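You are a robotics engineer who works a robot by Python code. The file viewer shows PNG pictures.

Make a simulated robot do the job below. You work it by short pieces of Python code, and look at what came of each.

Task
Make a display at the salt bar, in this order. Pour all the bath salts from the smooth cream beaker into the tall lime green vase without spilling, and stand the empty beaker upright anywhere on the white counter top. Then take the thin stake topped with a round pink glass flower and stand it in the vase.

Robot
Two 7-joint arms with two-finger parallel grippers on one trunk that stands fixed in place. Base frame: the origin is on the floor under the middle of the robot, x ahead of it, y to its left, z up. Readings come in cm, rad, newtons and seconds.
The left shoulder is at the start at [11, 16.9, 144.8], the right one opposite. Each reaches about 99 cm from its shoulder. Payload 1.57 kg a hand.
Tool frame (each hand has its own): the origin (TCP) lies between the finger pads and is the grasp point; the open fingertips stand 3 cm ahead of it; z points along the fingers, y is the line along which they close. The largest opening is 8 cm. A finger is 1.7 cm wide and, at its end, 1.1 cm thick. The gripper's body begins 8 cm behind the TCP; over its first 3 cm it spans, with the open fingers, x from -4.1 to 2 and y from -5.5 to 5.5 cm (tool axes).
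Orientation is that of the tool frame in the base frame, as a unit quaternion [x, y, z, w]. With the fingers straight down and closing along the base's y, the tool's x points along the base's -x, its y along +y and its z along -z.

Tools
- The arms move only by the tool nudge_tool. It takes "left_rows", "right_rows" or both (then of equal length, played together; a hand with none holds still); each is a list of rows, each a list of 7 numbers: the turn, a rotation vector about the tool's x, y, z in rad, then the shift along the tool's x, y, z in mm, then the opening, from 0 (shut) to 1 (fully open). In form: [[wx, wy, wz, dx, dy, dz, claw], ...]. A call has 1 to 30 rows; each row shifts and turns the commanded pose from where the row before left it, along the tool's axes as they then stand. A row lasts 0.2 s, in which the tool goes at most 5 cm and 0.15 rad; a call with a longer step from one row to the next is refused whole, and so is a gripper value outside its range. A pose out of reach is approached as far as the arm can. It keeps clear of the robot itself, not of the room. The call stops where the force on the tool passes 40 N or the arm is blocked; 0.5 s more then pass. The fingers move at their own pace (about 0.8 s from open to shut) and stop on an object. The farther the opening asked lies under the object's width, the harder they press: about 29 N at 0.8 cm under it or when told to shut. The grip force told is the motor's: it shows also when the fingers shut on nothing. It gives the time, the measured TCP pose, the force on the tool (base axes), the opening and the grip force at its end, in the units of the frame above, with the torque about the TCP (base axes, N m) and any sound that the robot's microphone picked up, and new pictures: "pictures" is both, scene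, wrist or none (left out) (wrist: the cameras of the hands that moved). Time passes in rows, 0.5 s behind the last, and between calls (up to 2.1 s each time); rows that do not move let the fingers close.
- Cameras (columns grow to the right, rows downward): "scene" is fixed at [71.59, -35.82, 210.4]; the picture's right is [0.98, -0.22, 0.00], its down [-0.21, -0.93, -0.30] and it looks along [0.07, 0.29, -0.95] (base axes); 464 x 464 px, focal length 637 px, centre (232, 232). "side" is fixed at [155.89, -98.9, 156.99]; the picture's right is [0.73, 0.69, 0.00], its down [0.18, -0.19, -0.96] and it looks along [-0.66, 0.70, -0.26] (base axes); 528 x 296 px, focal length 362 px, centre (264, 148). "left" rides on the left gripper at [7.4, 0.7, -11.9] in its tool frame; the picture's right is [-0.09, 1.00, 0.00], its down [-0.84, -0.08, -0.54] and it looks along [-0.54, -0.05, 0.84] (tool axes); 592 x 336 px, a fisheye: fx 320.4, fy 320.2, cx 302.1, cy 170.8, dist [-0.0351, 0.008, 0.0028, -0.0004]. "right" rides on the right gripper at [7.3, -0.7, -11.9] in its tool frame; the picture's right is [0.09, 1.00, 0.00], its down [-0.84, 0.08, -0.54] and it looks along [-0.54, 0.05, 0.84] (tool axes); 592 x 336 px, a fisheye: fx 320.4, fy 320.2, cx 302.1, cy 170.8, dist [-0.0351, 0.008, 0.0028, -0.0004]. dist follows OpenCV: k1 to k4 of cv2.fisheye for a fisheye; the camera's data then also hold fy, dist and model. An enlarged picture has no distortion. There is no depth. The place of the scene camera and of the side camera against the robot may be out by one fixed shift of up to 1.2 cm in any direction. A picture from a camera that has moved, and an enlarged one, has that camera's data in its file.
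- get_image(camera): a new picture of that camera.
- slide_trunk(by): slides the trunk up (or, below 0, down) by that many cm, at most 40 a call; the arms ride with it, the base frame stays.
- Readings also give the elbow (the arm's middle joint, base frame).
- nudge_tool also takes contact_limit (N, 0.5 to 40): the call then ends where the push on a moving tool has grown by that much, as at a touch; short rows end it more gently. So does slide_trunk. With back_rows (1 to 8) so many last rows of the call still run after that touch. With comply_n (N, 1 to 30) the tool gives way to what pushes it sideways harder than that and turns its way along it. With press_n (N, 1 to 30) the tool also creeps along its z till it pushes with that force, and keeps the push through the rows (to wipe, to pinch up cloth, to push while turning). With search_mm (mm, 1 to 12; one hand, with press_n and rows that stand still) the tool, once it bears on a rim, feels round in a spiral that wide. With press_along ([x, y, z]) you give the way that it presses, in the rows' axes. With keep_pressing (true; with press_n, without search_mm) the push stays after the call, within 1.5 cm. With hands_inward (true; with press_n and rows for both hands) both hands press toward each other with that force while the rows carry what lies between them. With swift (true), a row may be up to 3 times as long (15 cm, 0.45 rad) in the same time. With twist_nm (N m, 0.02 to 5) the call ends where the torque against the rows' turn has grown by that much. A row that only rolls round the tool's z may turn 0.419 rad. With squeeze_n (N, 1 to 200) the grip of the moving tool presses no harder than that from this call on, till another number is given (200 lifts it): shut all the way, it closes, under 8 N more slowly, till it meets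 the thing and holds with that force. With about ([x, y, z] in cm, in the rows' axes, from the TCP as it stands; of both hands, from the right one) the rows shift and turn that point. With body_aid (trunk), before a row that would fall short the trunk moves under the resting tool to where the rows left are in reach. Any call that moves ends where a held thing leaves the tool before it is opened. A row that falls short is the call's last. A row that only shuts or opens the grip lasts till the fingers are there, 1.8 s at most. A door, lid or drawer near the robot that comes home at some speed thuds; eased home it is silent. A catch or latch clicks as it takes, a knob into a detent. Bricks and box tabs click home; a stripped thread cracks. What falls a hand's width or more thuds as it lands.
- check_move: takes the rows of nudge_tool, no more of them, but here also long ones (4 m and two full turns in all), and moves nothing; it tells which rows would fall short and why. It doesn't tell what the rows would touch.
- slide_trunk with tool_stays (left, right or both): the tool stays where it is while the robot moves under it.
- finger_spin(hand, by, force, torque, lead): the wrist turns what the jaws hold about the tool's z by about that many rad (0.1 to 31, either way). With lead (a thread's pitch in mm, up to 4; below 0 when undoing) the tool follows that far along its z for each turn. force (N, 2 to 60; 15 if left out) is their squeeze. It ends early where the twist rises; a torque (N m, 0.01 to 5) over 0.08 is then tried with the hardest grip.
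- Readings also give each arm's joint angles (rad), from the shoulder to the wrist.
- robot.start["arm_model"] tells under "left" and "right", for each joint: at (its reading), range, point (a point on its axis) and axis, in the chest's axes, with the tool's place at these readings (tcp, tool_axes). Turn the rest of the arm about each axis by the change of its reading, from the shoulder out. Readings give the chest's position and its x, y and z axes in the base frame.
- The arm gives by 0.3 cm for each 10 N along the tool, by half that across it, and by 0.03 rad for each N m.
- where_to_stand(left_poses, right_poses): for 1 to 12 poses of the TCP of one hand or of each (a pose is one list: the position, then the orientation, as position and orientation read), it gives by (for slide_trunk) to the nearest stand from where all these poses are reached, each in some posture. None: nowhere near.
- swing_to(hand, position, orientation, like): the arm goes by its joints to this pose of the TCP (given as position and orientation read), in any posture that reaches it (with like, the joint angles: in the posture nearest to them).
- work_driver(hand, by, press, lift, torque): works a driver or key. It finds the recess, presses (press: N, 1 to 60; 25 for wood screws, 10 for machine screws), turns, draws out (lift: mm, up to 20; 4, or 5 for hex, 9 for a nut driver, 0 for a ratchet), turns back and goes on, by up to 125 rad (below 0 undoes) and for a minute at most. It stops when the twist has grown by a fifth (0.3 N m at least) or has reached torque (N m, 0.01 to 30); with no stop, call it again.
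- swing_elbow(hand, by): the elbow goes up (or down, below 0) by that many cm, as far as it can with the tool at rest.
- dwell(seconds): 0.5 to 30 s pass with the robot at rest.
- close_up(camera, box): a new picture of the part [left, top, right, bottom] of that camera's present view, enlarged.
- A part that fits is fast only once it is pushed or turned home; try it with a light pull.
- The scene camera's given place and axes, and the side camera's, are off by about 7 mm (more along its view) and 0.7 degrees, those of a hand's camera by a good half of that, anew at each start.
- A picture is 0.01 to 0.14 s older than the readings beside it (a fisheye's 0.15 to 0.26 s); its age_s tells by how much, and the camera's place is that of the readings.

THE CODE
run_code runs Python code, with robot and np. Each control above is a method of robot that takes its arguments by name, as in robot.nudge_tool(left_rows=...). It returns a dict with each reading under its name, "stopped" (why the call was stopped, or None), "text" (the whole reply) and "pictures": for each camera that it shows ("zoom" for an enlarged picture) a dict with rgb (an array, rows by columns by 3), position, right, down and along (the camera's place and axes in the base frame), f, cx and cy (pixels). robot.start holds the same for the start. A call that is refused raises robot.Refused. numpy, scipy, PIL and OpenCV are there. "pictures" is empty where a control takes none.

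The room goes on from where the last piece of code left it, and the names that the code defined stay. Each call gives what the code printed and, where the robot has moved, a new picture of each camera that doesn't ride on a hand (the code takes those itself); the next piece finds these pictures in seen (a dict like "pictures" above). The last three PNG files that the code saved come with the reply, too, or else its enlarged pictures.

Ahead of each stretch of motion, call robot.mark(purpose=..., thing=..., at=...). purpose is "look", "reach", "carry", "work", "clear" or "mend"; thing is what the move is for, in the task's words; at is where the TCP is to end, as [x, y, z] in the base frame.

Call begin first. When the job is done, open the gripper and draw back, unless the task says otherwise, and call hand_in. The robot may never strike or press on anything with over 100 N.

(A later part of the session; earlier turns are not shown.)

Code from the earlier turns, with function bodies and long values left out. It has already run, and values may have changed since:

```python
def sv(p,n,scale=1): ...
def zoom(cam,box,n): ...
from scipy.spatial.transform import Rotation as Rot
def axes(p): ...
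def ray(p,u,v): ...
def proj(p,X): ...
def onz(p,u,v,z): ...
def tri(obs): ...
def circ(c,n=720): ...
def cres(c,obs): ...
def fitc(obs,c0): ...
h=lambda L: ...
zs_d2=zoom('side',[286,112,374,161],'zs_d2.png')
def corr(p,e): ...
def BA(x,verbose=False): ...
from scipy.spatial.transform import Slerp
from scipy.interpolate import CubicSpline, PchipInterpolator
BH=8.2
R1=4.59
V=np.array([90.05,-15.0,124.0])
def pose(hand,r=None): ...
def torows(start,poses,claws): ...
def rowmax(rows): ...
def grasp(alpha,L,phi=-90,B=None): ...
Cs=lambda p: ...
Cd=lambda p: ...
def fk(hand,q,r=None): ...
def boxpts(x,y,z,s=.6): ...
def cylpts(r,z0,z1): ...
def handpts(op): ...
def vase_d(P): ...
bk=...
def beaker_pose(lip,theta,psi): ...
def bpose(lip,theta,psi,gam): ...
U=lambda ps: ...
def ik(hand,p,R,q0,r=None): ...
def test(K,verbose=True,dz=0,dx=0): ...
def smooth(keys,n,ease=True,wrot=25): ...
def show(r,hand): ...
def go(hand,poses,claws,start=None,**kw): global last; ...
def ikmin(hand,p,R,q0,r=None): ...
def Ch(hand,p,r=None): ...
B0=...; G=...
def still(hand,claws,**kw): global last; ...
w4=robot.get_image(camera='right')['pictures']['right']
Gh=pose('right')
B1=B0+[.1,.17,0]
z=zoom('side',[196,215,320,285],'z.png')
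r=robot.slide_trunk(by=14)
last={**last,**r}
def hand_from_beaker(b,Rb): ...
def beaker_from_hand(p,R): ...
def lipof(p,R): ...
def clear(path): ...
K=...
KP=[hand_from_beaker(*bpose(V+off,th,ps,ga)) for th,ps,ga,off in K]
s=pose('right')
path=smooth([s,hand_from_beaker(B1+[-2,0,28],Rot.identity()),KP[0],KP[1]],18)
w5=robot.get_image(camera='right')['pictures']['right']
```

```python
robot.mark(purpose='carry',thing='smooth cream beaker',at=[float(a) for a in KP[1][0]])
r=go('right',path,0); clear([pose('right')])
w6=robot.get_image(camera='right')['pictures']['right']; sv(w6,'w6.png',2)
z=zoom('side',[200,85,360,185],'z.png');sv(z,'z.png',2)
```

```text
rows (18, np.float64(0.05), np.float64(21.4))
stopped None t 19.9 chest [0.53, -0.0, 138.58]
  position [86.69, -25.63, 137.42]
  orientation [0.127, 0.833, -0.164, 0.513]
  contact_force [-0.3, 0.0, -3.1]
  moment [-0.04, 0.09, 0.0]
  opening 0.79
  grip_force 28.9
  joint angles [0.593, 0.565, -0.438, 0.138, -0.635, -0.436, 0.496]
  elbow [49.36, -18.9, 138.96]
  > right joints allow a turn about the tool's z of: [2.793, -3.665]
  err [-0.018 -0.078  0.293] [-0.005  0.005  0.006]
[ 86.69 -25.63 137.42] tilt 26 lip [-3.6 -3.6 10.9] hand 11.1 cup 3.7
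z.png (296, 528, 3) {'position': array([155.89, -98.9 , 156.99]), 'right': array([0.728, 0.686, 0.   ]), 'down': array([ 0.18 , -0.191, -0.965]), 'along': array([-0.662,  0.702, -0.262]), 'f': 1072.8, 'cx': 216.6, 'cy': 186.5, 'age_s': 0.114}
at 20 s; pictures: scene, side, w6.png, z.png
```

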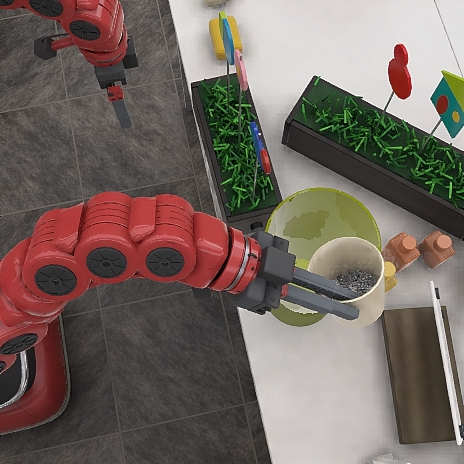

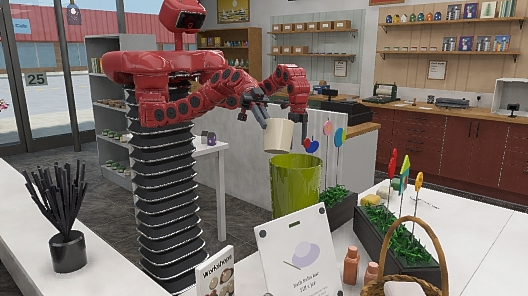

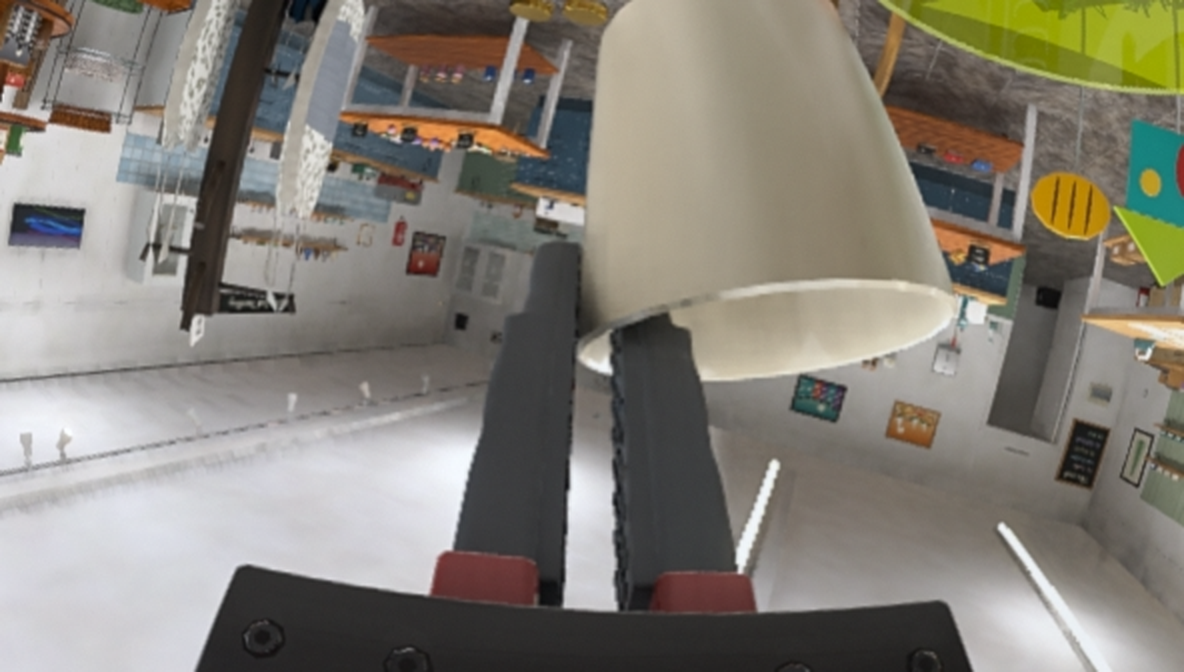

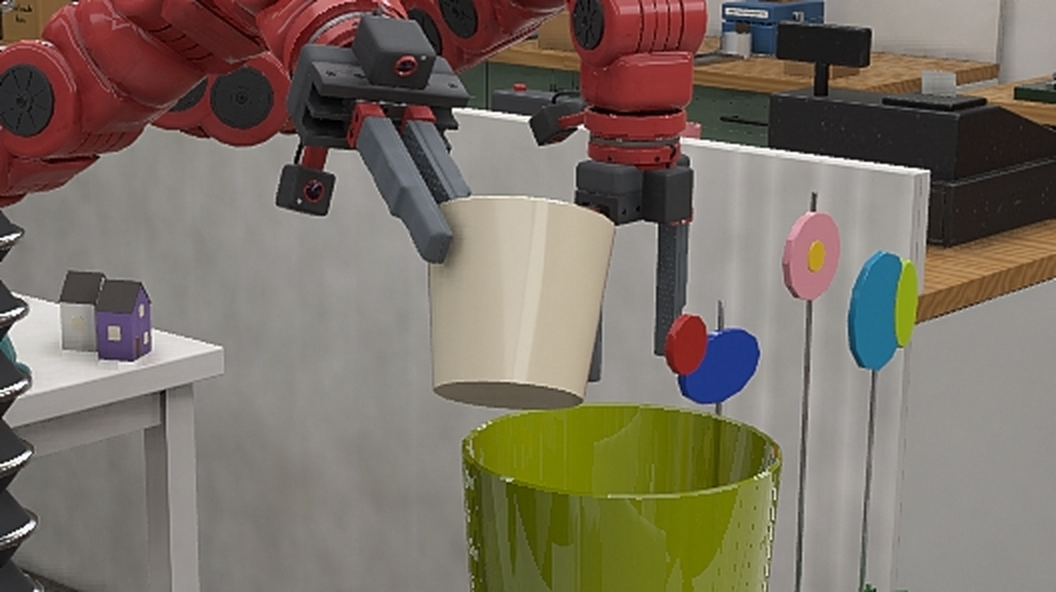

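```python
Kth=[k[0] for k in K]; fK=PchipInterpolator(Kth,[[k[1],k[2],*k[3]] for k in K])
def pourpose(th):
    v=fK(th); return hand_from_beaker(*bpose(V+v[2:],th,v[0],v[1]))
st=np.r_[1,2.2,3.5,np.full(11,4.3),3.8,3.3,2.9,2.5,2.2,np.full(8,2.0),1.5,1,.5]
ths=26+np.cumsum(st); path=[pourpose(t) for t in ths]; clear(path[::3]+[path[-1]])
t=robot.check_move(right_rows=torows(pose('right'),path,0))['text'];print(t)
robot.mark(purpose='work',thing='bath salts into the tall lime green vase',at=[float(a) for a in path[-1][0]])
if 'every row' in t:
    r=go('right',path,0); clear([pose('right')])
    w7=robot.get_image(camera='right')['pictures']['right']; sv(w7,'w7.png',2)
    z=zoom('side',[200,85,360,185],'z.png');sv(z,'z.png',2)
    z=zoom('scene',[220,150,420,350],'z2.png');sv(z,'z2.png',2)
```

```text
[ 86.852 -25.371 137.226] tilt 27 lip [-3.3 -3.3 10.5] hand 10.6 cup 3.5
[ 88.103 -23.847 137.414] tilt 37 lip [-2.  -2.2  9.6] hand 8.4 cup 3.5
[ 88.96  -22.602 137.173] tilt 50 lip [-0.9 -1.7  7.9] hand 6.6 cup 3.1
[ 89.364 -21.346 136.889] tilt 63 lip [-0.3 -1.6  6.2] hand 6.7 cup 3.1
[ 89.471 -19.669 136.383] tilt 76 lip [ 0.2 -1.4  4.6] hand 6.7 cup 3.3
[ 89.389 -17.891 135.693] tilt 87 lip [ 0.5 -1.3  3.2] hand 5.8 cup 3.4
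[ 89.102 -16.703 135.389] tilt 95 lip [ 0.5 -1.3  2.7] hand 5.5 cup 3.7
[ 88.853 -15.752 135.086] tilt 101 lip [ 0.5 -1.3  2.4] hand 5.3 cup 4.1
[ 88.59  -14.815 134.767] tilt 107 lip [ 0.5 -1.3  2.2] hand 4.6 cup 4.5
[ 88.333 -13.992 134.522] tilt 112 lip [ 0.5 -1.3  2.2] hand 3.8 cup 5.0
[ 88.264 -13.773 134.469] tilt 114 lip [ 0.5 -1.3  2.2] hand 3.7 cup 5.1
every row is in reach
rows (30, np.float64(0.1), np.float64(7.7))
stopped None t 26.7 chest [0.46, -0.0, 138.29]
  position [88.2, -13.67, 134.34]
  orientation [0.459, -0.431, 0.656, -0.417]
  contact_force [0.4, -0.7, -1.3]
  moment [0.1, 0.06, 0.05]
  opening 0.77
  grip_force 29.1
  joint angles [0.546, 0.356, -0.517, 0.168, -1.763, -0.15, -0.642]
  elbow [45.93, -12.61, 122.99]
  > right joints allow a turn about the tool's z of: [4.189, -2.793]
  err [-0.064  0.103 -0.129] [ 0.005  0.002 -0.004]
[ 88.2  -13.67 134.34] tilt 114 lip [ 0.5 -1.2  2.1] hand 3.5 cup 5.1
z.png (296, 528, 3) {'position': array([155.89, -98.9 , 156.99]), 'right': array([0.728, 0.686, 0.   ]), 'down': array([ 0.18 , -0.191, -0.965]), 'along': array([-0.662,  0.702, -0.262]), 'f': 1072.8, 'cx': 216.6, 'cy': 186.5, 'age_s': 0.119}
z2.png (464, 464, 3) {'position': array([ 71.59, -35.82, 210.4 ]), 'right': array([ 0.976, -0.22 ,  0.   ]), 'down': array([-0.21, -0.93, -0.3 ]), 'along': array([ 0.066,  0.293, -0.954]), 'f': 1478.8, 'cx': 27.8, 'cy': 190.2, 'age_s': 0.112}
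at 27 s; pictures: scene, side, w7.png, z.png, z2.png
```

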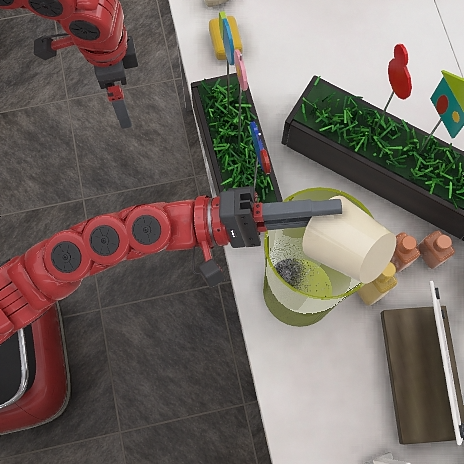

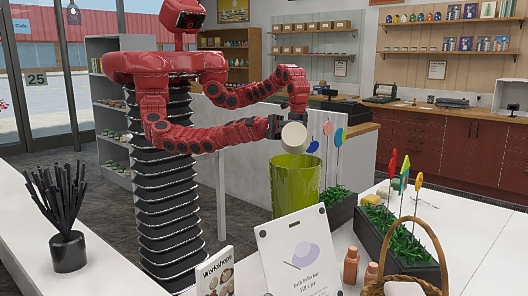

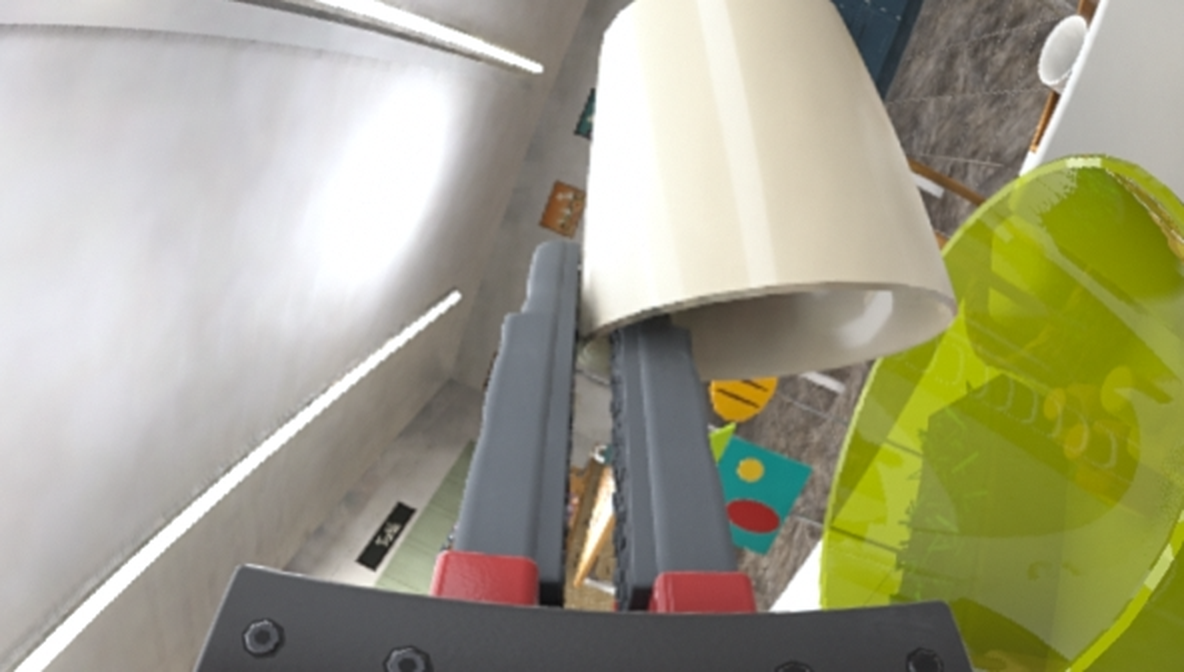

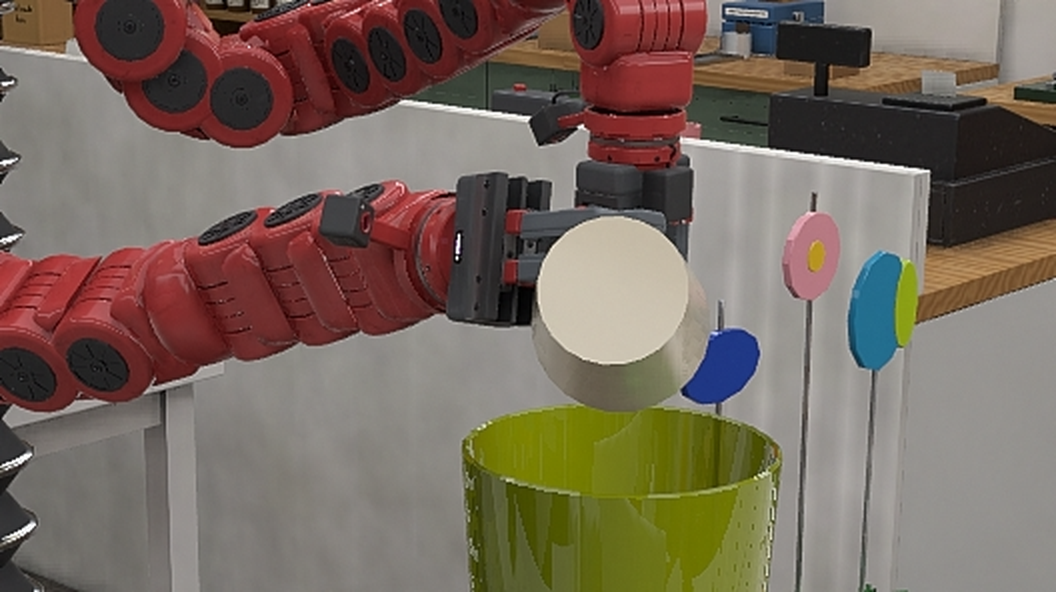

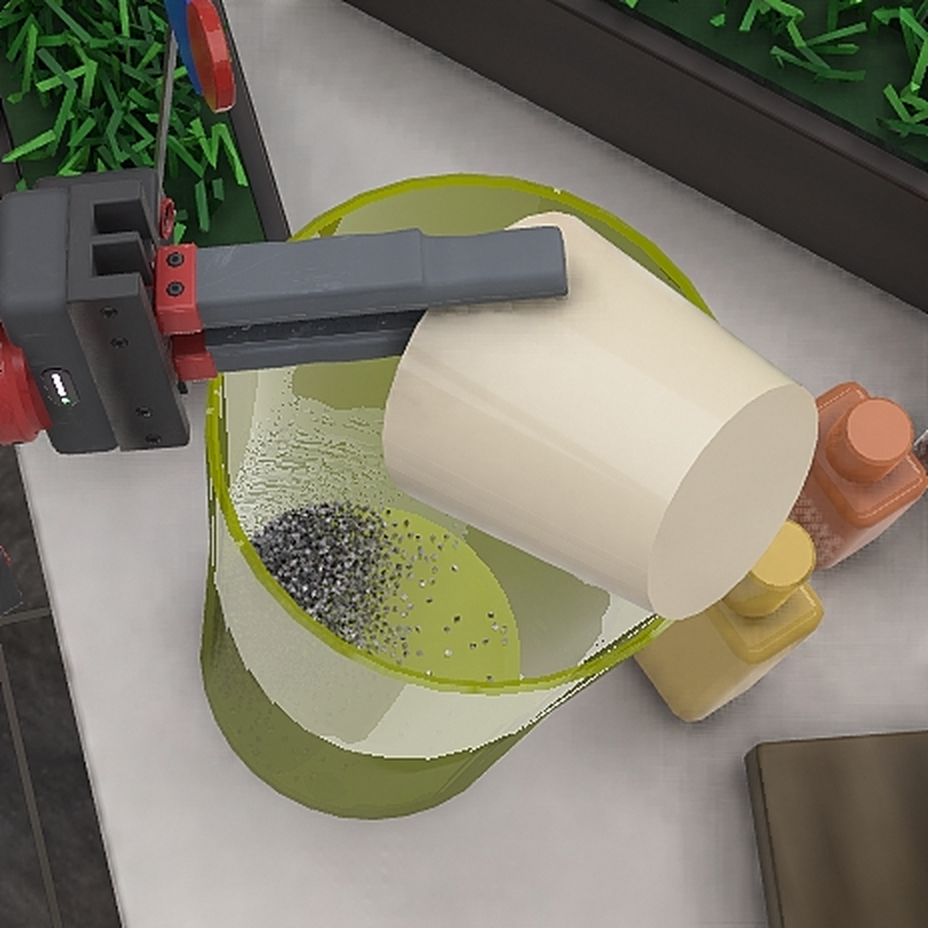

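```python
ths=np.array([115,117.5,120.5,123.5,126.5,129,130.5,131,131,131]); path=[pourpose(t) for t in ths]; clear(path[::2])
t=robot.check_move(right_rows=torows(pose('right'),path,0))['text'];print(t)
robot.mark(purpose='work',thing='bath salts into the tall lime green vase',at=[float(a) for a in path[-1][0]])
if 'every row' in t:
    r=go('right',path,0,contact_limit=8); clear([pose('right')])
    z=zoom('right',[330,60,592,300],'w7.png');sv(z,'w7.png',1.5)
    z=zoom('scene',[220,150,420,350],'z2.png');sv(z,'z2.png',2)
```

```text
[ 88.204 -13.585 134.426] tilt 115 lip [ 0.5 -1.3  2.3] hand 3.5 cup 5.3
[ 87.947 -12.822 134.263] tilt 121 lip [ 0.5 -1.3  2.5] hand 3.0 cup 5.7
[ 87.645 -12.068 134.083] tilt 126 lip [ 0.5 -1.3  2.8] hand 2.4 cup 5.8
[ 87.442 -11.606 134.069] tilt 131 lip [ 0.5 -1.3  3.2] hand 2.2 cup 6.0
[ 87.417 -11.551 134.075] tilt 131 lip [ 0.5 -1.3  3.2] hand 2.1 cup 6.1
every row is in reach
rows (10, np.float64(0.059), np.float64(4.4))
stopped None t 29.2 chest [0.46, 0.01, 138.29]
  position [87.51, -11.78, 134.08]
  orientation [0.477, -0.327, 0.744, -0.335]
  contact_force [0.9, -0.4, -1.2]
  moment [0.08, 0.09, 0.02]
  opening 0.77
  grip_force 28.6
  joint angles [0.291, 0.326, -0.37, 0.213, -1.991, -0.12, -0.668]
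  elbow [45.85, -10.44, 119.16]
  > right joints allow a turn about the tool's z of: [3.84, -2.967]
  err [ 0.093 -0.229  0.005] [-0.001 -0.001  0.004]
[ 87.51 -11.78 134.08] tilt 131 lip [ 0.6 -1.5  3.2] hand 2.0 cup 6.0
w7.png (592, 592, 3) {'position': array([ 73.94, -15.26, 134.34]), 'right': array([ 0.154, -0.635, -0.757]), 'down': array([-0.22 ,  0.725, -0.652]), 'along': array([ 0.963,  0.268, -0.028]), 'f': 426.7, 'cx': -37.4, 'cy': 272.4, 'age_s': 0.239}
z2.png (464, 464, 3) {'position': array([ 71.59, -35.82, 210.4 ]), 'right': array([ 0.976, -0.22 ,  0.   ]), 'down': array([-0.21, -0.93, -0.3 ]), 'along': array([ 0.066,  0.293, -0.954]), 'f': 1478.8, 'cx': 27.8, 'cy': 190.2, 'age_s': 0.108}
at 29 s; pictures: scene, side, w7.png, z2.png
```

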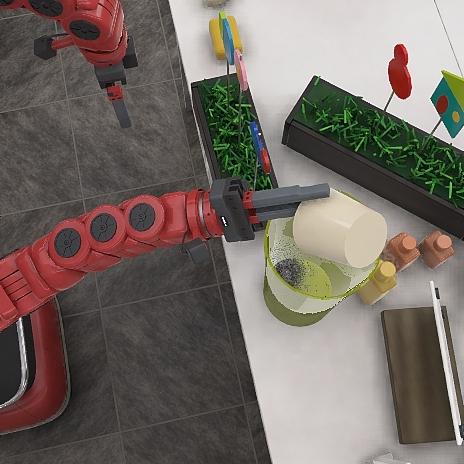

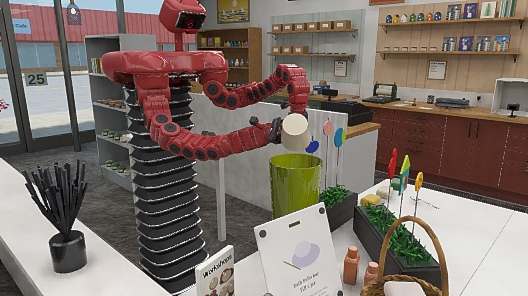

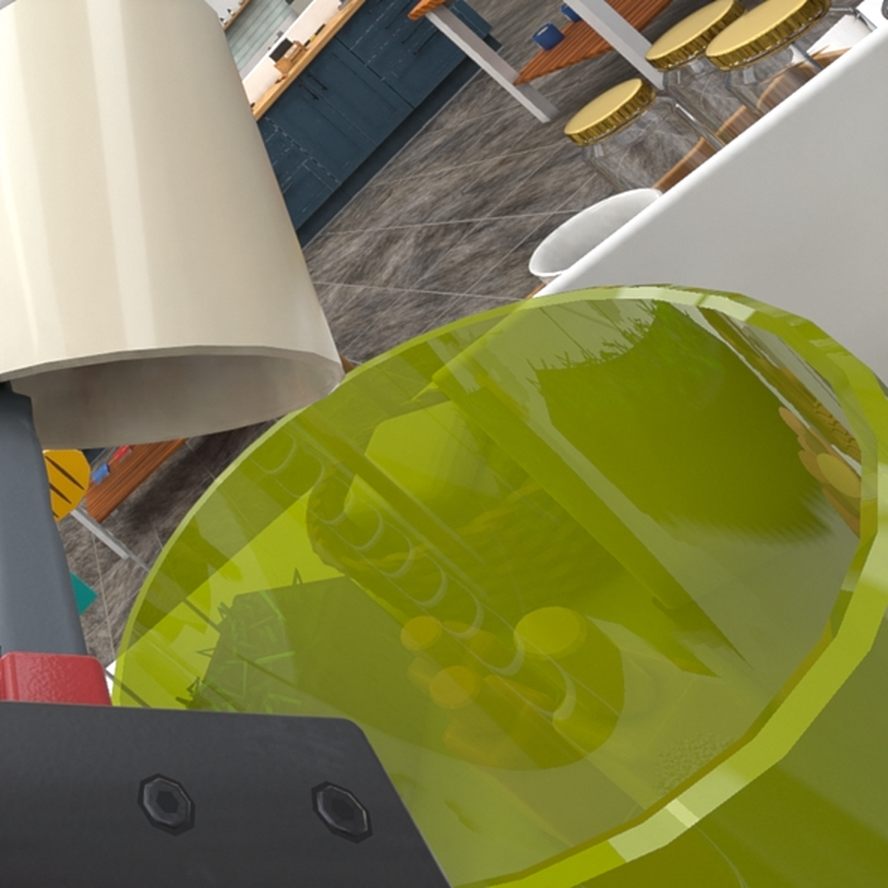

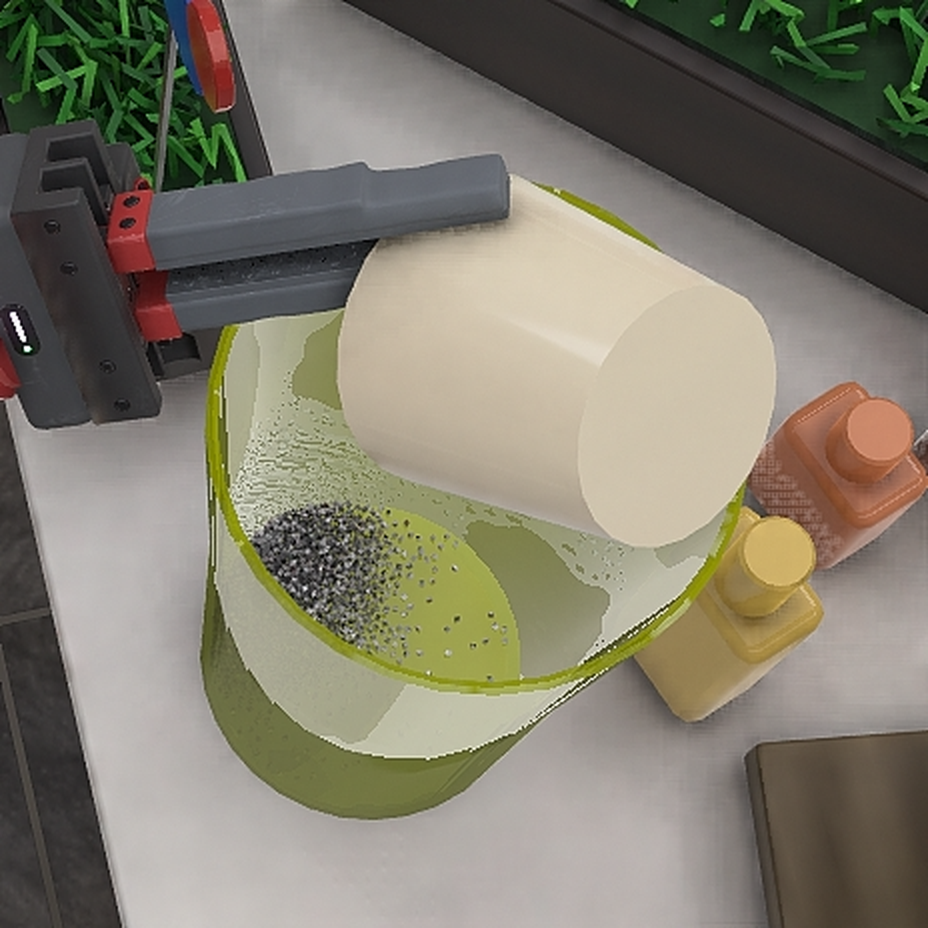

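```python
BP=np.array([84.8,-33.2,B1[2]]); I=Rot.identity()
s=pose('right'); Pd=hand_from_beaker(BP,I)
SL=Slerp([0,1],Rot.concatenate([s[1],Gh[1]]))
keys=[s,(np.array([86.5,-20,137.]),SL(.33)),(np.array([84.5,-30,136.]),SL(.62)),(np.array([82.6,-37,128.]),SL(.87)),(np.array([82.2,-37.2,114.]),SL(1)),(Pd[0]+[0,0,1.5],Pd[1])]
path=smooth(keys,30); clear(path[::2])
print(rowmax(torows(s,path,0)))
print(robot.check_move(right_rows=torows(s,path[1::2]+[Pd,(Pd[0]-[0,0,1],Pd[1]),(Pd[0]-[0,0,2],Pd[1]),(Pd[0]-[0,0,3],Pd[1])],0))['text'])
```

```text
[ 87.496 -12.003 134.238] tilt 130 lip [ 0.5 -1.6  3.2] hand 2.2 cup 6.0
[ 87.42  -12.958 134.865] tilt 125 lip [ 0.  -2.1  3.4] hand 3.1 cup 5.7
[ 87.237 -14.683 135.785] tilt 116 lip [-0.7 -2.7  3.7] hand 4.6 cup 5.5
[ 86.889 -17.327 136.692] tilt 103 lip [-1.6 -3.6  4.1] hand 6.8 cup 5.1
[ 86.431 -20.452 136.997] tilt 88 lip [-2.4 -4.6  4.3] hand 8.3 cup 4.4
[ 85.766 -24.146 136.805] tilt 74 lip [-3.2 -6.3  4.6] hand 9.4 cup 4.1
[ 84.954 -28.011 136.355] tilt 60 lip [-4.  -8.3  5.1] hand 10.9 cup 4.7
[ 84.15  -31.467 135.443] tilt 46 lip [ -4.7 -10.2   5.5] hand 12.4 cup 5.8
[ 83.248 -35.04  132.456] tilt 32 lip [ -5.3 -12.7   4.2] hand 13.1 cup 6.6
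[ 82.617 -36.985 128.237] tilt 18 lip [ -5.6 -13.9   1.8] hand 12.8 cup 6.6
[ 82.347 -37.135 122.549] tilt 10 lip [ -5.6 -13.9  -2.7] hand 11.4 cup 6.5
[ 82.204 -37.198 115.341] tilt 2 lip [ -5.5 -14.   -8.7] hand 11.2 cup 6.8
[ 82.236 -37.132 108.698] tilt 0 lip [ -5.5 -18.5 -15.1] hand 11.6 cup 7.1
[ 82.335 -36.98  103.719] tilt 0 lip [ -5.4 -18.3 -20.1] hand 11.7 cup 7.1
[ 82.426 -36.862 100.675] tilt 0 lip [ -5.3 -18.2 -23.1] hand 11.7 cup 7.1
(30, np.float64(0.138), np.float64(36.5))
every row is in reach
at 29 s; pictures: scene, side
```

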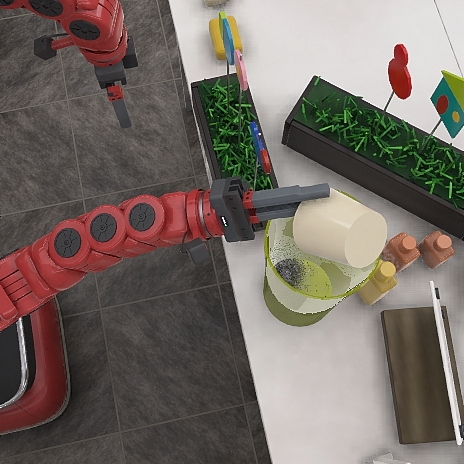

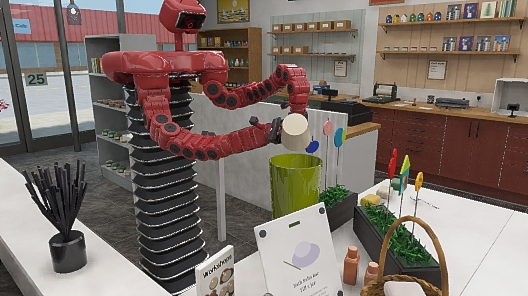

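```python
robot.mark(purpose='carry',thing='empty beaker to the white counter top',at=[float(a) for a in Pd[0]])
r=go('right',path,0); clear([pose('right')])
w8=robot.get_image(camera='right')['pictures']['right']; sv(w8,'w8.png',2)
z=zoom('scene',[240,320,380,460],'z2.png');sv(z,'z2.png',2)
z=zoom('side',[196,215,320,285],'z.png');sv(z,'z.png',2)
```

```text
rows (30, np.float64(0.138), np.float64(36.5))
stopped None t 36.5 chest [0.49, 0.04, 138.18]
  position [82.32, -36.8, 100.0]
  orientation [0.217, 0.903, -0.038, 0.37]
  contact_force [0.2, 0.5, -0.9]
  moment [-0.07, 0.02, 0.06]
  opening 0.77
  grip_force 29.0
  joint angles [0.508, 0.344, -0.185, 0.175, -0.284, -0.333, 0.271]
  elbow [46.58, -26.53, 117.23]
  > right joints allow a turn about the tool's z of: [2.967, -3.84]
  err [-0.132  0.031  0.07 ] [ 0.002 -0.    -0.006]
[ 82.32 -36.8  100.  ] tilt 0 lip [ -3.9 -13.8 -23.8] hand 11.7 cup 7.1
z2.png (464, 464, 3) {'position': array([ 71.59, -35.82, 210.4 ]), 'right': array([ 0.976, -0.22 ,  0.   ]), 'down': array([-0.21, -0.93, -0.3 ]), 'along': array([ 0.066,  0.293, -0.954]), 'f': 2112.6, 'cx': -26.5, 'cy': -291.7, 'age_s': 0.113}
z.png (296, 528, 3) {'position': array([155.89, -98.9 , 156.99]), 'right': array([0.728, 0.686, 0.   ]), 'down': array([ 0.18 , -0.191, -0.965]), 'along': array([-0.662,  0.702, -0.262]), 'f': 1532.6, 'cx': 289.4, 'cy': -283.3, 'age_s': 0.12}
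at 36 s; pictures: scene, side, w8.png, z2.png, z.png
```

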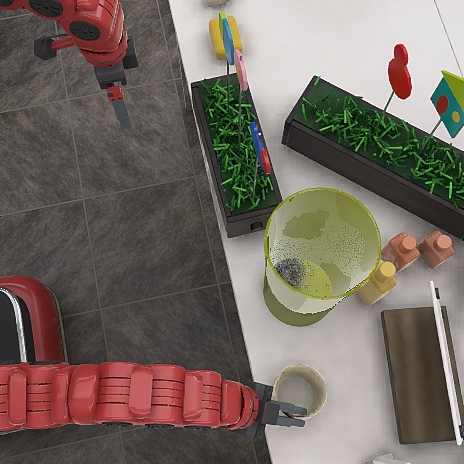

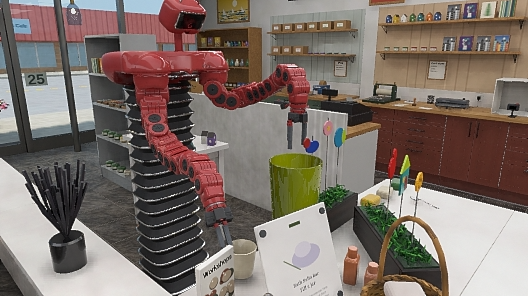

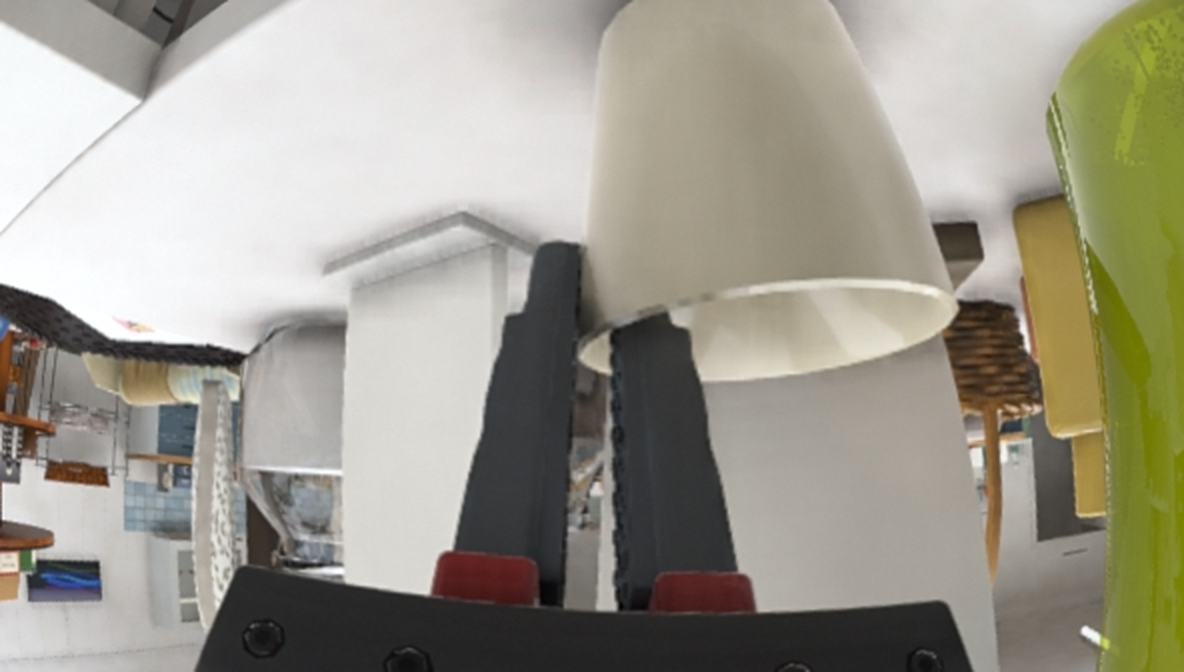

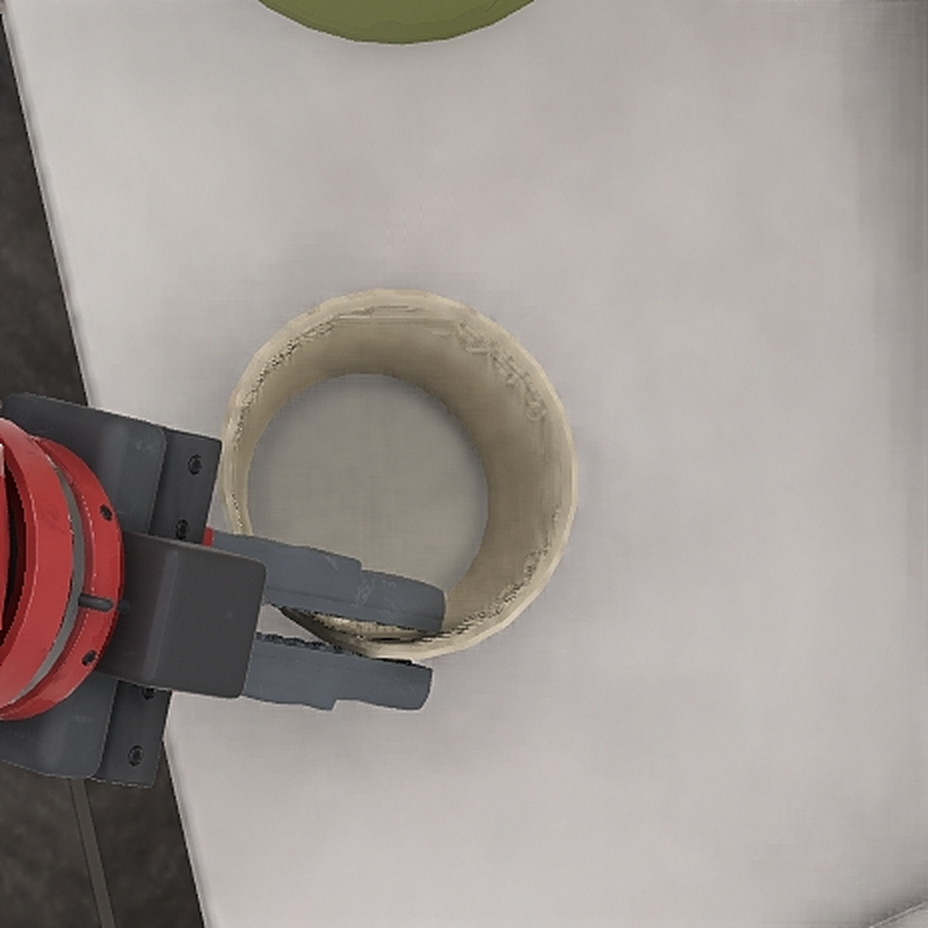

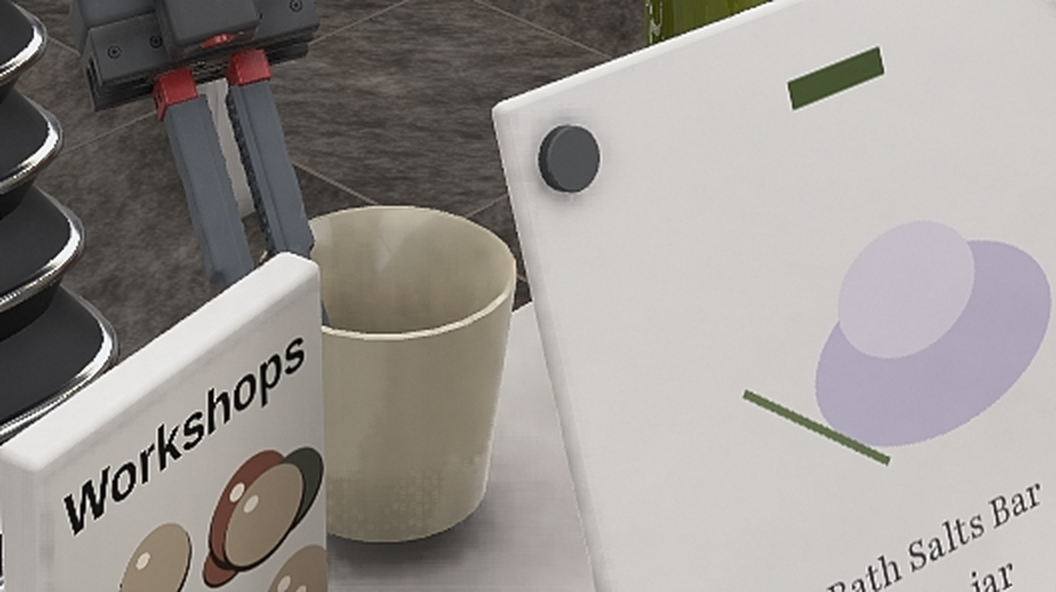

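```python
robot.mark(purpose='carry',thing='empty beaker to the white counter top',at=[float(a) for a in Pd[0]])
s=pose('right'); path=[(s[0]-[0,0,d],s[1]) for d in(.35,.7,1.0,1.25,1.42,1.55,1.68)]
r=go('right',path,0,contact_limit=4)
z=zoom('side',[196,235,300,293],'z.png');sv(z,'z.png',2)
```

```text
rows (7, np.float64(0.0), np.float64(3.5))
stopped None t 38.2 chest [0.38, 0.06, 138.19]
  position [82.2, -36.87, 98.46]
  orientation [0.218, 0.902, -0.036, 0.37]
  contact_force [-0.5, -0.2, 1.2]
  moment [0.11, -0.03, 0.04]
  opening 0.77
  grip_force 28.8
  joint angles [0.504, 0.346, -0.178, 0.159, -0.278, -0.312, 0.283]
  elbow [46.63, -26.78, 116.62]
  > right joints allow a turn about the tool's z of: [2.967, -3.84]
  err [-0.12 -0.07  0.14] [-0.003  0.     0.004]
z.png (296, 528, 3) {'position': array([155.89, -98.9 , 156.99]), 'right': array([0.728, 0.686, 0.   ]), 'down': array([ 0.18 , -0.191, -0.965]), 'along': array([-0.662,  0.702, -0.262]), 'f': 1840.1, 'cx': 345.2, 'cy': -440.9, 'age_s': 0.118}
at 38 s; pictures: scene, side, z.png
```

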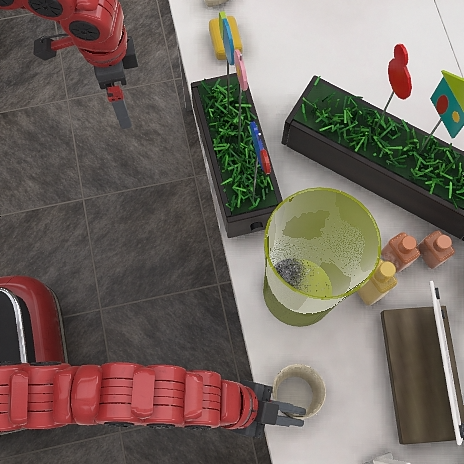

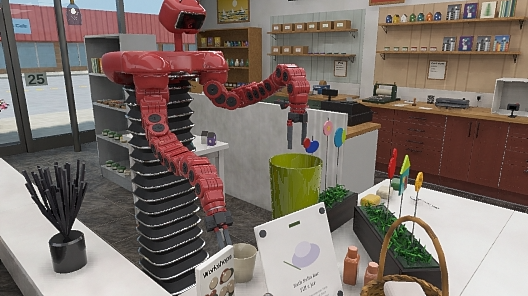

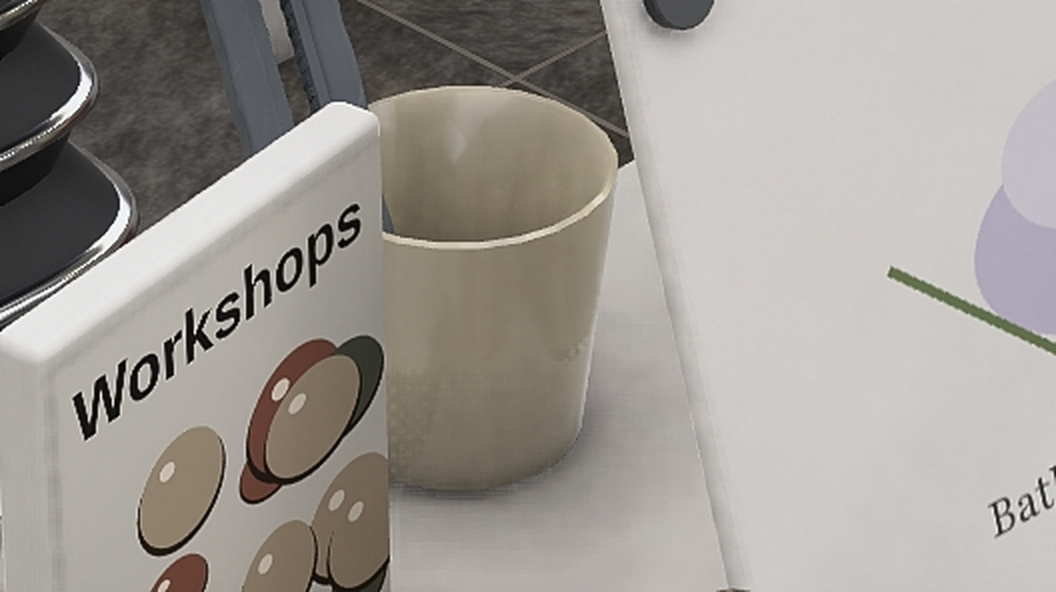

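```python
s=pose('right'); zt=s[1].apply([0,0,1])
end=(s[0]-zt*13+[0,0,2],s[1])
path=[s,s,s]+smooth([s,(s[0]-zt*4+[0,0,1.5],s[1]),end],9)
print(robot.check_move(right_rows=torows(s,path,.33))['text'])
robot.mark(purpose='clear',thing='empty beaker',at=[float(a) for a in end[0]])
r=go('right',path,.33)
z=zoom('scene',[240,320,380,460],'z2.png');sv(z,'z2.png',1.5)
z=zoom('side',[196,215,320,285],'z.png');sv(z,'z.png',1.5)
def toolR(beta,yaw):
    b=np.radians(beta);y=np.radians(yaw)
    z=np.array([np.cos(b)*np.cos(y),np.cos(b)*np.sin(y),-np.sin(b)]);yy=np.array([-np.sin(y),np.cos(y),0]);return Rot.from_matrix(np.c_[np.cross(yy,z),yy,z])
SP=lambda z:np.array([84.05-.005*(z-115),11.39-.006*(z-115),z])
def tp(g,R,a=1.5): return np.array(g,float)-R.apply([0,0,a]),R
for dz in(0,10.8):
  for be,hi,gx in((42,42,[90,-15,158]),(42,30,[84,-13,158]),(42,20,[79,-11,156])):
    P=[tp(SP(124),toolR(be,-5),8),tp(SP(124),toolR(be,-5)),tp(SP(124)+[0,0,13],toolR(be,-5)),tp([gx[0]-3,3,156],toolR(hi,-12)),tp(gx,toolR(hi,-22)),tp([88,-14.5,140],toolR((be+hi)/2,-22)),tp([90,-15,122],toolR(be,-22))]
    print(dz,be,hi,robot.check_move(left_rows=torows(pose('left'),[(p-[0,0,dz],R) for p,R in P],.4))['text'][:330])
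```

```text
every row is in reach
rows (12, np.float64(0.0), np.float64(20.2))
stopped None t 41.5 chest [0.41, 0.08, 138.16]
  position [73.91, -33.81, 109.73]
  orientation [0.218, 0.902, -0.036, 0.371]
  contact_force [-0.4, 0.2, 0.0]
  moment [-0.01, 0.02, 0.02]
  opening 2.67
  grip_force 0.1
  joint angles [0.429, 0.246, -0.264, 0.422, -0.459, -0.55, 0.019]
  elbow [42.79, -20.73, 117.08]
  > right joints allow a turn about the tool's z of: [2.967, -3.491]
  err [ 0.189  0.117 -0.134] [-0.    -0.002  0.   ]
z2.png (464, 464, 3) {'position': array([ 71.59, -35.82, 210.4 ]), 'right': array([ 0.976, -0.22 ,  0.   ]), 'down': array([-0.21, -0.93, -0.3 ]), 'along': array([ 0.066,  0.293, -0.954]), 'f': 2112.6, 'cx': -26.5, 'cy': -291.7, 'age_s': 0.121}
z.png (296, 528, 3) {'position': array([155.89, -98.9 , 156.99]), 'right': array([0.728, 0.686, 0.   ]), 'down': array([ 0.18 , -0.191, -0.965]), 'along': array([-0.662,  0.702, -0.262]), 'f': 1532.6, 'cx': 289.4, 'cy': -283.3, 'age_s': 0.129}
0 42 42 left hand would fall short: row 4, 5, 6, 7 (row 4: joint 2 at its end (1 is at the shoulder); short by 14.4 cm and 0.087 rad; no clear posture reaches the last pose from here; it does with the tool turned by [-0.105, -0.244, 0.0] rad about the base axes; with body_aid the robot looks for a place from which the rows are in reach)
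0 42 30 left hand would fall short: row 4, 5, 6, 7 (row 4: joint 2 at its end (1 is at the shoulder); short by 4.4 cm and 0.052 rad; no clear posture reaches the last pose from here; it does with the tool turned by [-0.105, -0.244, 0.0] rad about the base axes; with body_aid the robot looks for a place from which the rows are in reach)
0 42 20 left hand would fall short: row 6, 7 (row 6: joint 2 at its end (1 is at the shoulder); short by 4.5 cm and 0.052 rad; no clear posture reaches the last pose from here; it does with the tool turned by [-0.105, -0.244, 0.0] rad about the base axes; with body_aid the robot looks for a place from which the rows are in reach)
10.8 42 42 left hand would fall short: row 4, 5, 6, 7 (row 4: joint 2 at its end (1 is at the shoulder); short by 5.4 cm and 0.017 rad; no clear posture reaches the last pose from here; it does with the tool turned by [-0.192, -0.489, 0.0] rad about the base axes; with body_aid the robot looks for a place from which the rows are in reach)
10.8 42 30 left hand would fall short: row 5, 6, 7 (row 5: joint 2 at its end (1 is at the shoulder); short by 1.5 cm and 0.017 rad; no clear posture reaches the last pose from here; it does with the tool turned by [-0.192, -0.489, 0.0] rad about the base axes; with body_aid the robot looks for a place from which the rows are in reach)
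10.8 42 20 left hand would fall short: row 7 (row 7: the arm can't take that pose from this posture; short by 11.2 cm and 0.122 rad; no clear posture reaches the last pose from here; it does with the tool turned by [-0.192, -0.489, 0.0] rad about the base axes; with body_aid the robot looks for a place from which the rows are in reach)
at 42 s; pictures: scene, side, z2.png, z.png
```

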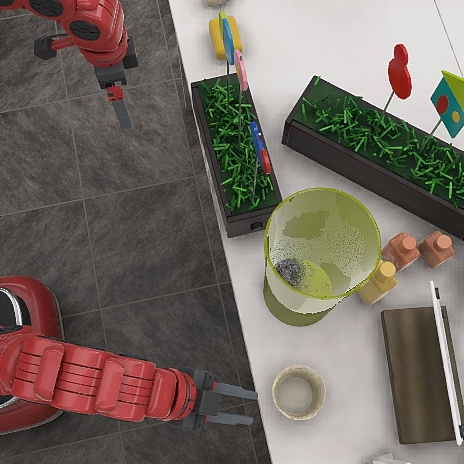

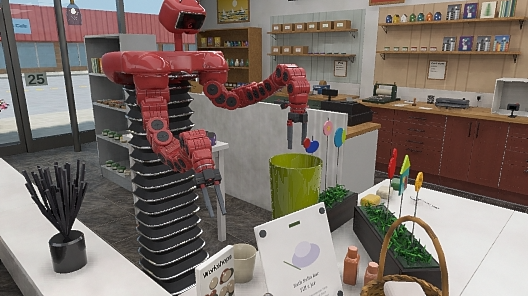

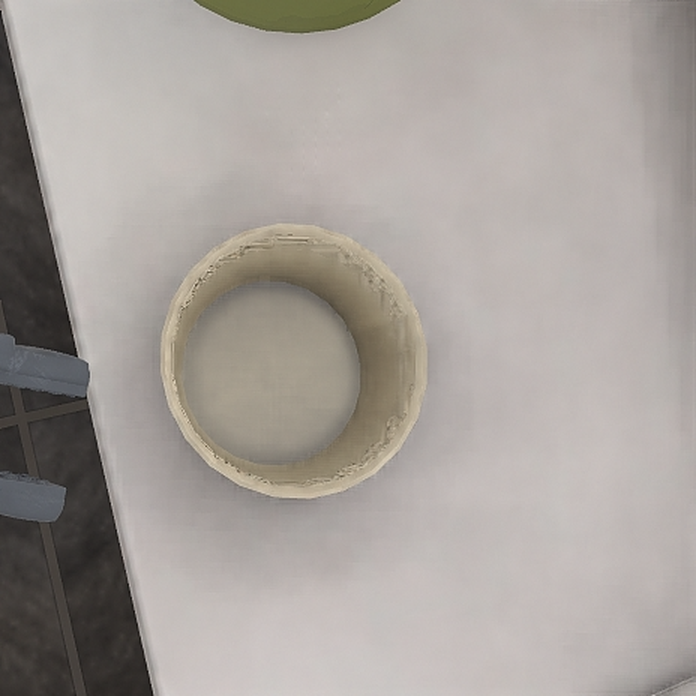

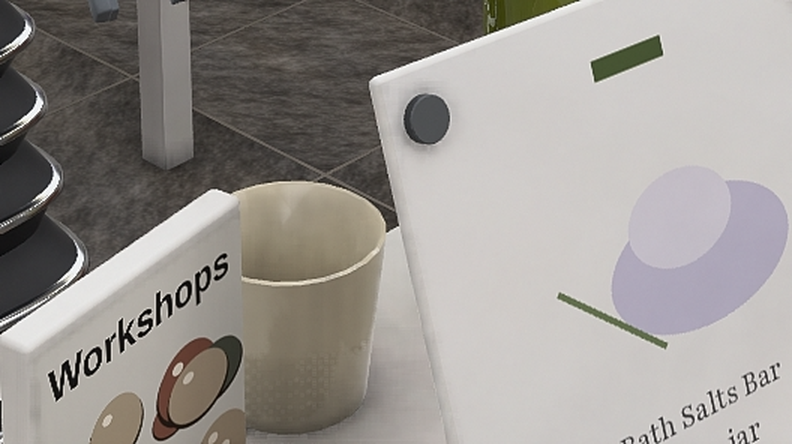

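```python
yaw=-22; uh=U(yaw)
for dz in(0,10.8):
  for be in(10,20,25,30,35):
    out=[]
    for d in(2,4,6,8):
        g=V-uh*(8-d)
        P=[tp(SP(124)+[0,0,13],toolR(30,-5)),tp([g[0]-3,g[1],140],toolR(be-5,yaw)),tp([g[0],g[1],122],toolR(be,yaw))]
        t=robot.check_move(left_rows=torows(pose('left'),[(p-[0,0,dz],R) for p,R in P],.4))['text']
        out.append('ok' if 'every' in t else t[28:110])
    print(dz,be,out)
```

```text
0 10 ['ok', 'ok', 'ok', 'ok']
0 20 ['ok', 'ok', 'ok', 'ok']
0 25 ['ok', 'ok', 'ok', 'ok']
0 30 ['ok', 'ok', 'ok', 'ok']
0 35 ['ok', 'ok', 'ok', 'row 2, 3 (row 2: joint 2 at its end (1 is at the shoulder); short by 1.1 cm and 0.']
10.8 10 ['ok', 'ok', 'ok', 'ok']
10.8 20 ['ok', 'ok', 'ok', 'ok']
10.8 25 ['ok', 'ok', 'ok', 'ok']
10.8 30 ['ok', 'ok', 'ok', "row 3 (row 3: the arm can't take that pose from this posture; short by 2.0 cm and "]
10.8 35 ['ok', 'ok', 'ok', "row 3 (row 3: the arm can't take that pose from this posture; short by 5.3 cm and "]
at 42 s; pictures: scene, side
```

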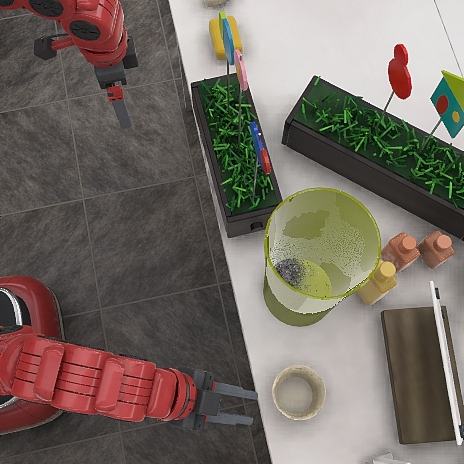

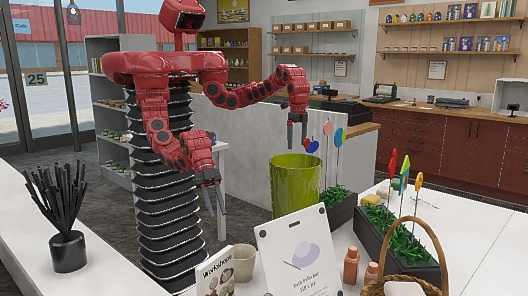

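```python
def online(p,u,v):
    o,d=ray(p,u,v); zs=np.linspace(90,140,2001); Q=np.array([SP(z) for z in zs]); return Q[np.linalg.norm(np.cross(Q-o,d),axis=1).argmin()]
fb=online(Cd(zs_d2),498/2,284/2); ft=online(Cd(zs_d2),507/2,108/2); print(fb,ft)
BE=35; gS=SP(fb[2]-1.9); RS=toolR(BE,-5); GS=tp(gS,RS,1.3); preS=tp(gS,RS,7.5)
s=pose('left'); print(s[0],last['left_joint angles'])
SL=Slerp([0,1],Rot.concatenate([s[1],RS]))
w0=s[0]-s[1].apply([0,0,21.5]); w1_=preS[0]-RS.apply([0,0,21.5]); print(w0,w1_)
keys=[(w0+(w1_-w0)*a+SL(a).apply([0,0,21.5]),SL(a)) for a in np.linspace(0,1,5)]
path=smooth(keys,12); cl=np.linspace(.95,.4,12); print(np.array([p for p,_ in path]))
rest=[GS,tp(gS+[0,0,14],RS,1.3),tp([77,4,154],toolR(22,-10)),tp([80,-11,158],toolR(15,-22))]
t=robot.check_move(left_rows=torows(s,path+rest,.4))['text'];print(t)
robot.mark(purpose='reach',thing='thin stake with the round pink glass flower',at=[float(a) for a in GS[0]])
if 'every row' in t:
    r=go('left',path,cl); r_l1=dict(last)
    l1=robot.get_image(camera='left')['pictures']['left']; sv(l1,'l1.png',2)
    zl1=zoom('left',[150,0,450,300],'zl1.png');sv(zl1,'zl1.png',2)
    zs1=zoom('scene',[150,10,290,150],'zs1.png');sv(zs1,'zs1.png',2)
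```

```text
[ 83.993  11.322 126.4  ] [ 83.966  11.289 131.875]
[ 65.46  16.92 120.64] [0.838, 0.644, -0.518, 0.082, 0.351, -0.688, 0.342]
[ 65.503  16.963 142.14 ] [ 60.337  13.403 141.134]
[[ 65.933  16.787 120.647]
 [ 66.94   16.494 120.703]
 [ 68.448  16.034 120.872]
 [ 69.981  15.537 121.16 ]
 [ 71.478  15.024 121.791]
 [ 72.872  14.501 122.596]
 [ 74.17   13.968 123.567]
 [ 75.351  13.428 124.736]
 [ 76.356  12.886 126.013]
 [ 77.199  12.366 127.378]
 [ 77.68   12.026 128.34 ]
 [ 77.882  11.868 128.802]]
every row is in reach
rows (12, np.float64(0.1), np.float64(17.5))
stopped None t 45.2 chest [0.4, 0.02, 138.17]
  position [77.71, 11.85, 128.89]
  orientation [0.037, 0.886, -0.021, 0.462]
  contact_force [-0.5, -0.2, -0.2]
  moment [0.01, 0.0, -0.04]
  opening 3.21
  grip_force 0.1
  joint angles [0.405, 0.351, -0.552, 0.386, -0.698, -0.562, -0.216]
  elbow [43.67, 10.43, 129.46]
  > left joints allow a turn about the tool's z of: [2.793, -3.142]
  err [-0.172 -0.018  0.088] [-0.    -0.002 -0.004]
zl1.png (592, 592, 3) {'position': array([ 63.97,  13.67, 129.79]), 'right': array([0.137, 0.988, 0.074]), 'down': array([ 0.028, -0.079,  0.997]), 'along': array([ 0.99 , -0.135, -0.038]), 'f': 510.4, 'cx': 300.8, 'cy': 344.2, 'age_s': 0.249}
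zs1.png (464, 464, 3) {'position': array([ 71.59, -35.82, 210.4 ]), 'right': array([ 0.976, -0.22 ,  0.   ]), 'down': array([-0.21, -0.93, -0.3 ]), 'along': array([ 0.066,  0.293, -0.954]), 'f': 2112.6, 'cx': 271.8, 'cy': 735.8, 'age_s': 0.119}
at 45 s; pictures: scene, side, l1.png, zl1.png, zs1.png
```

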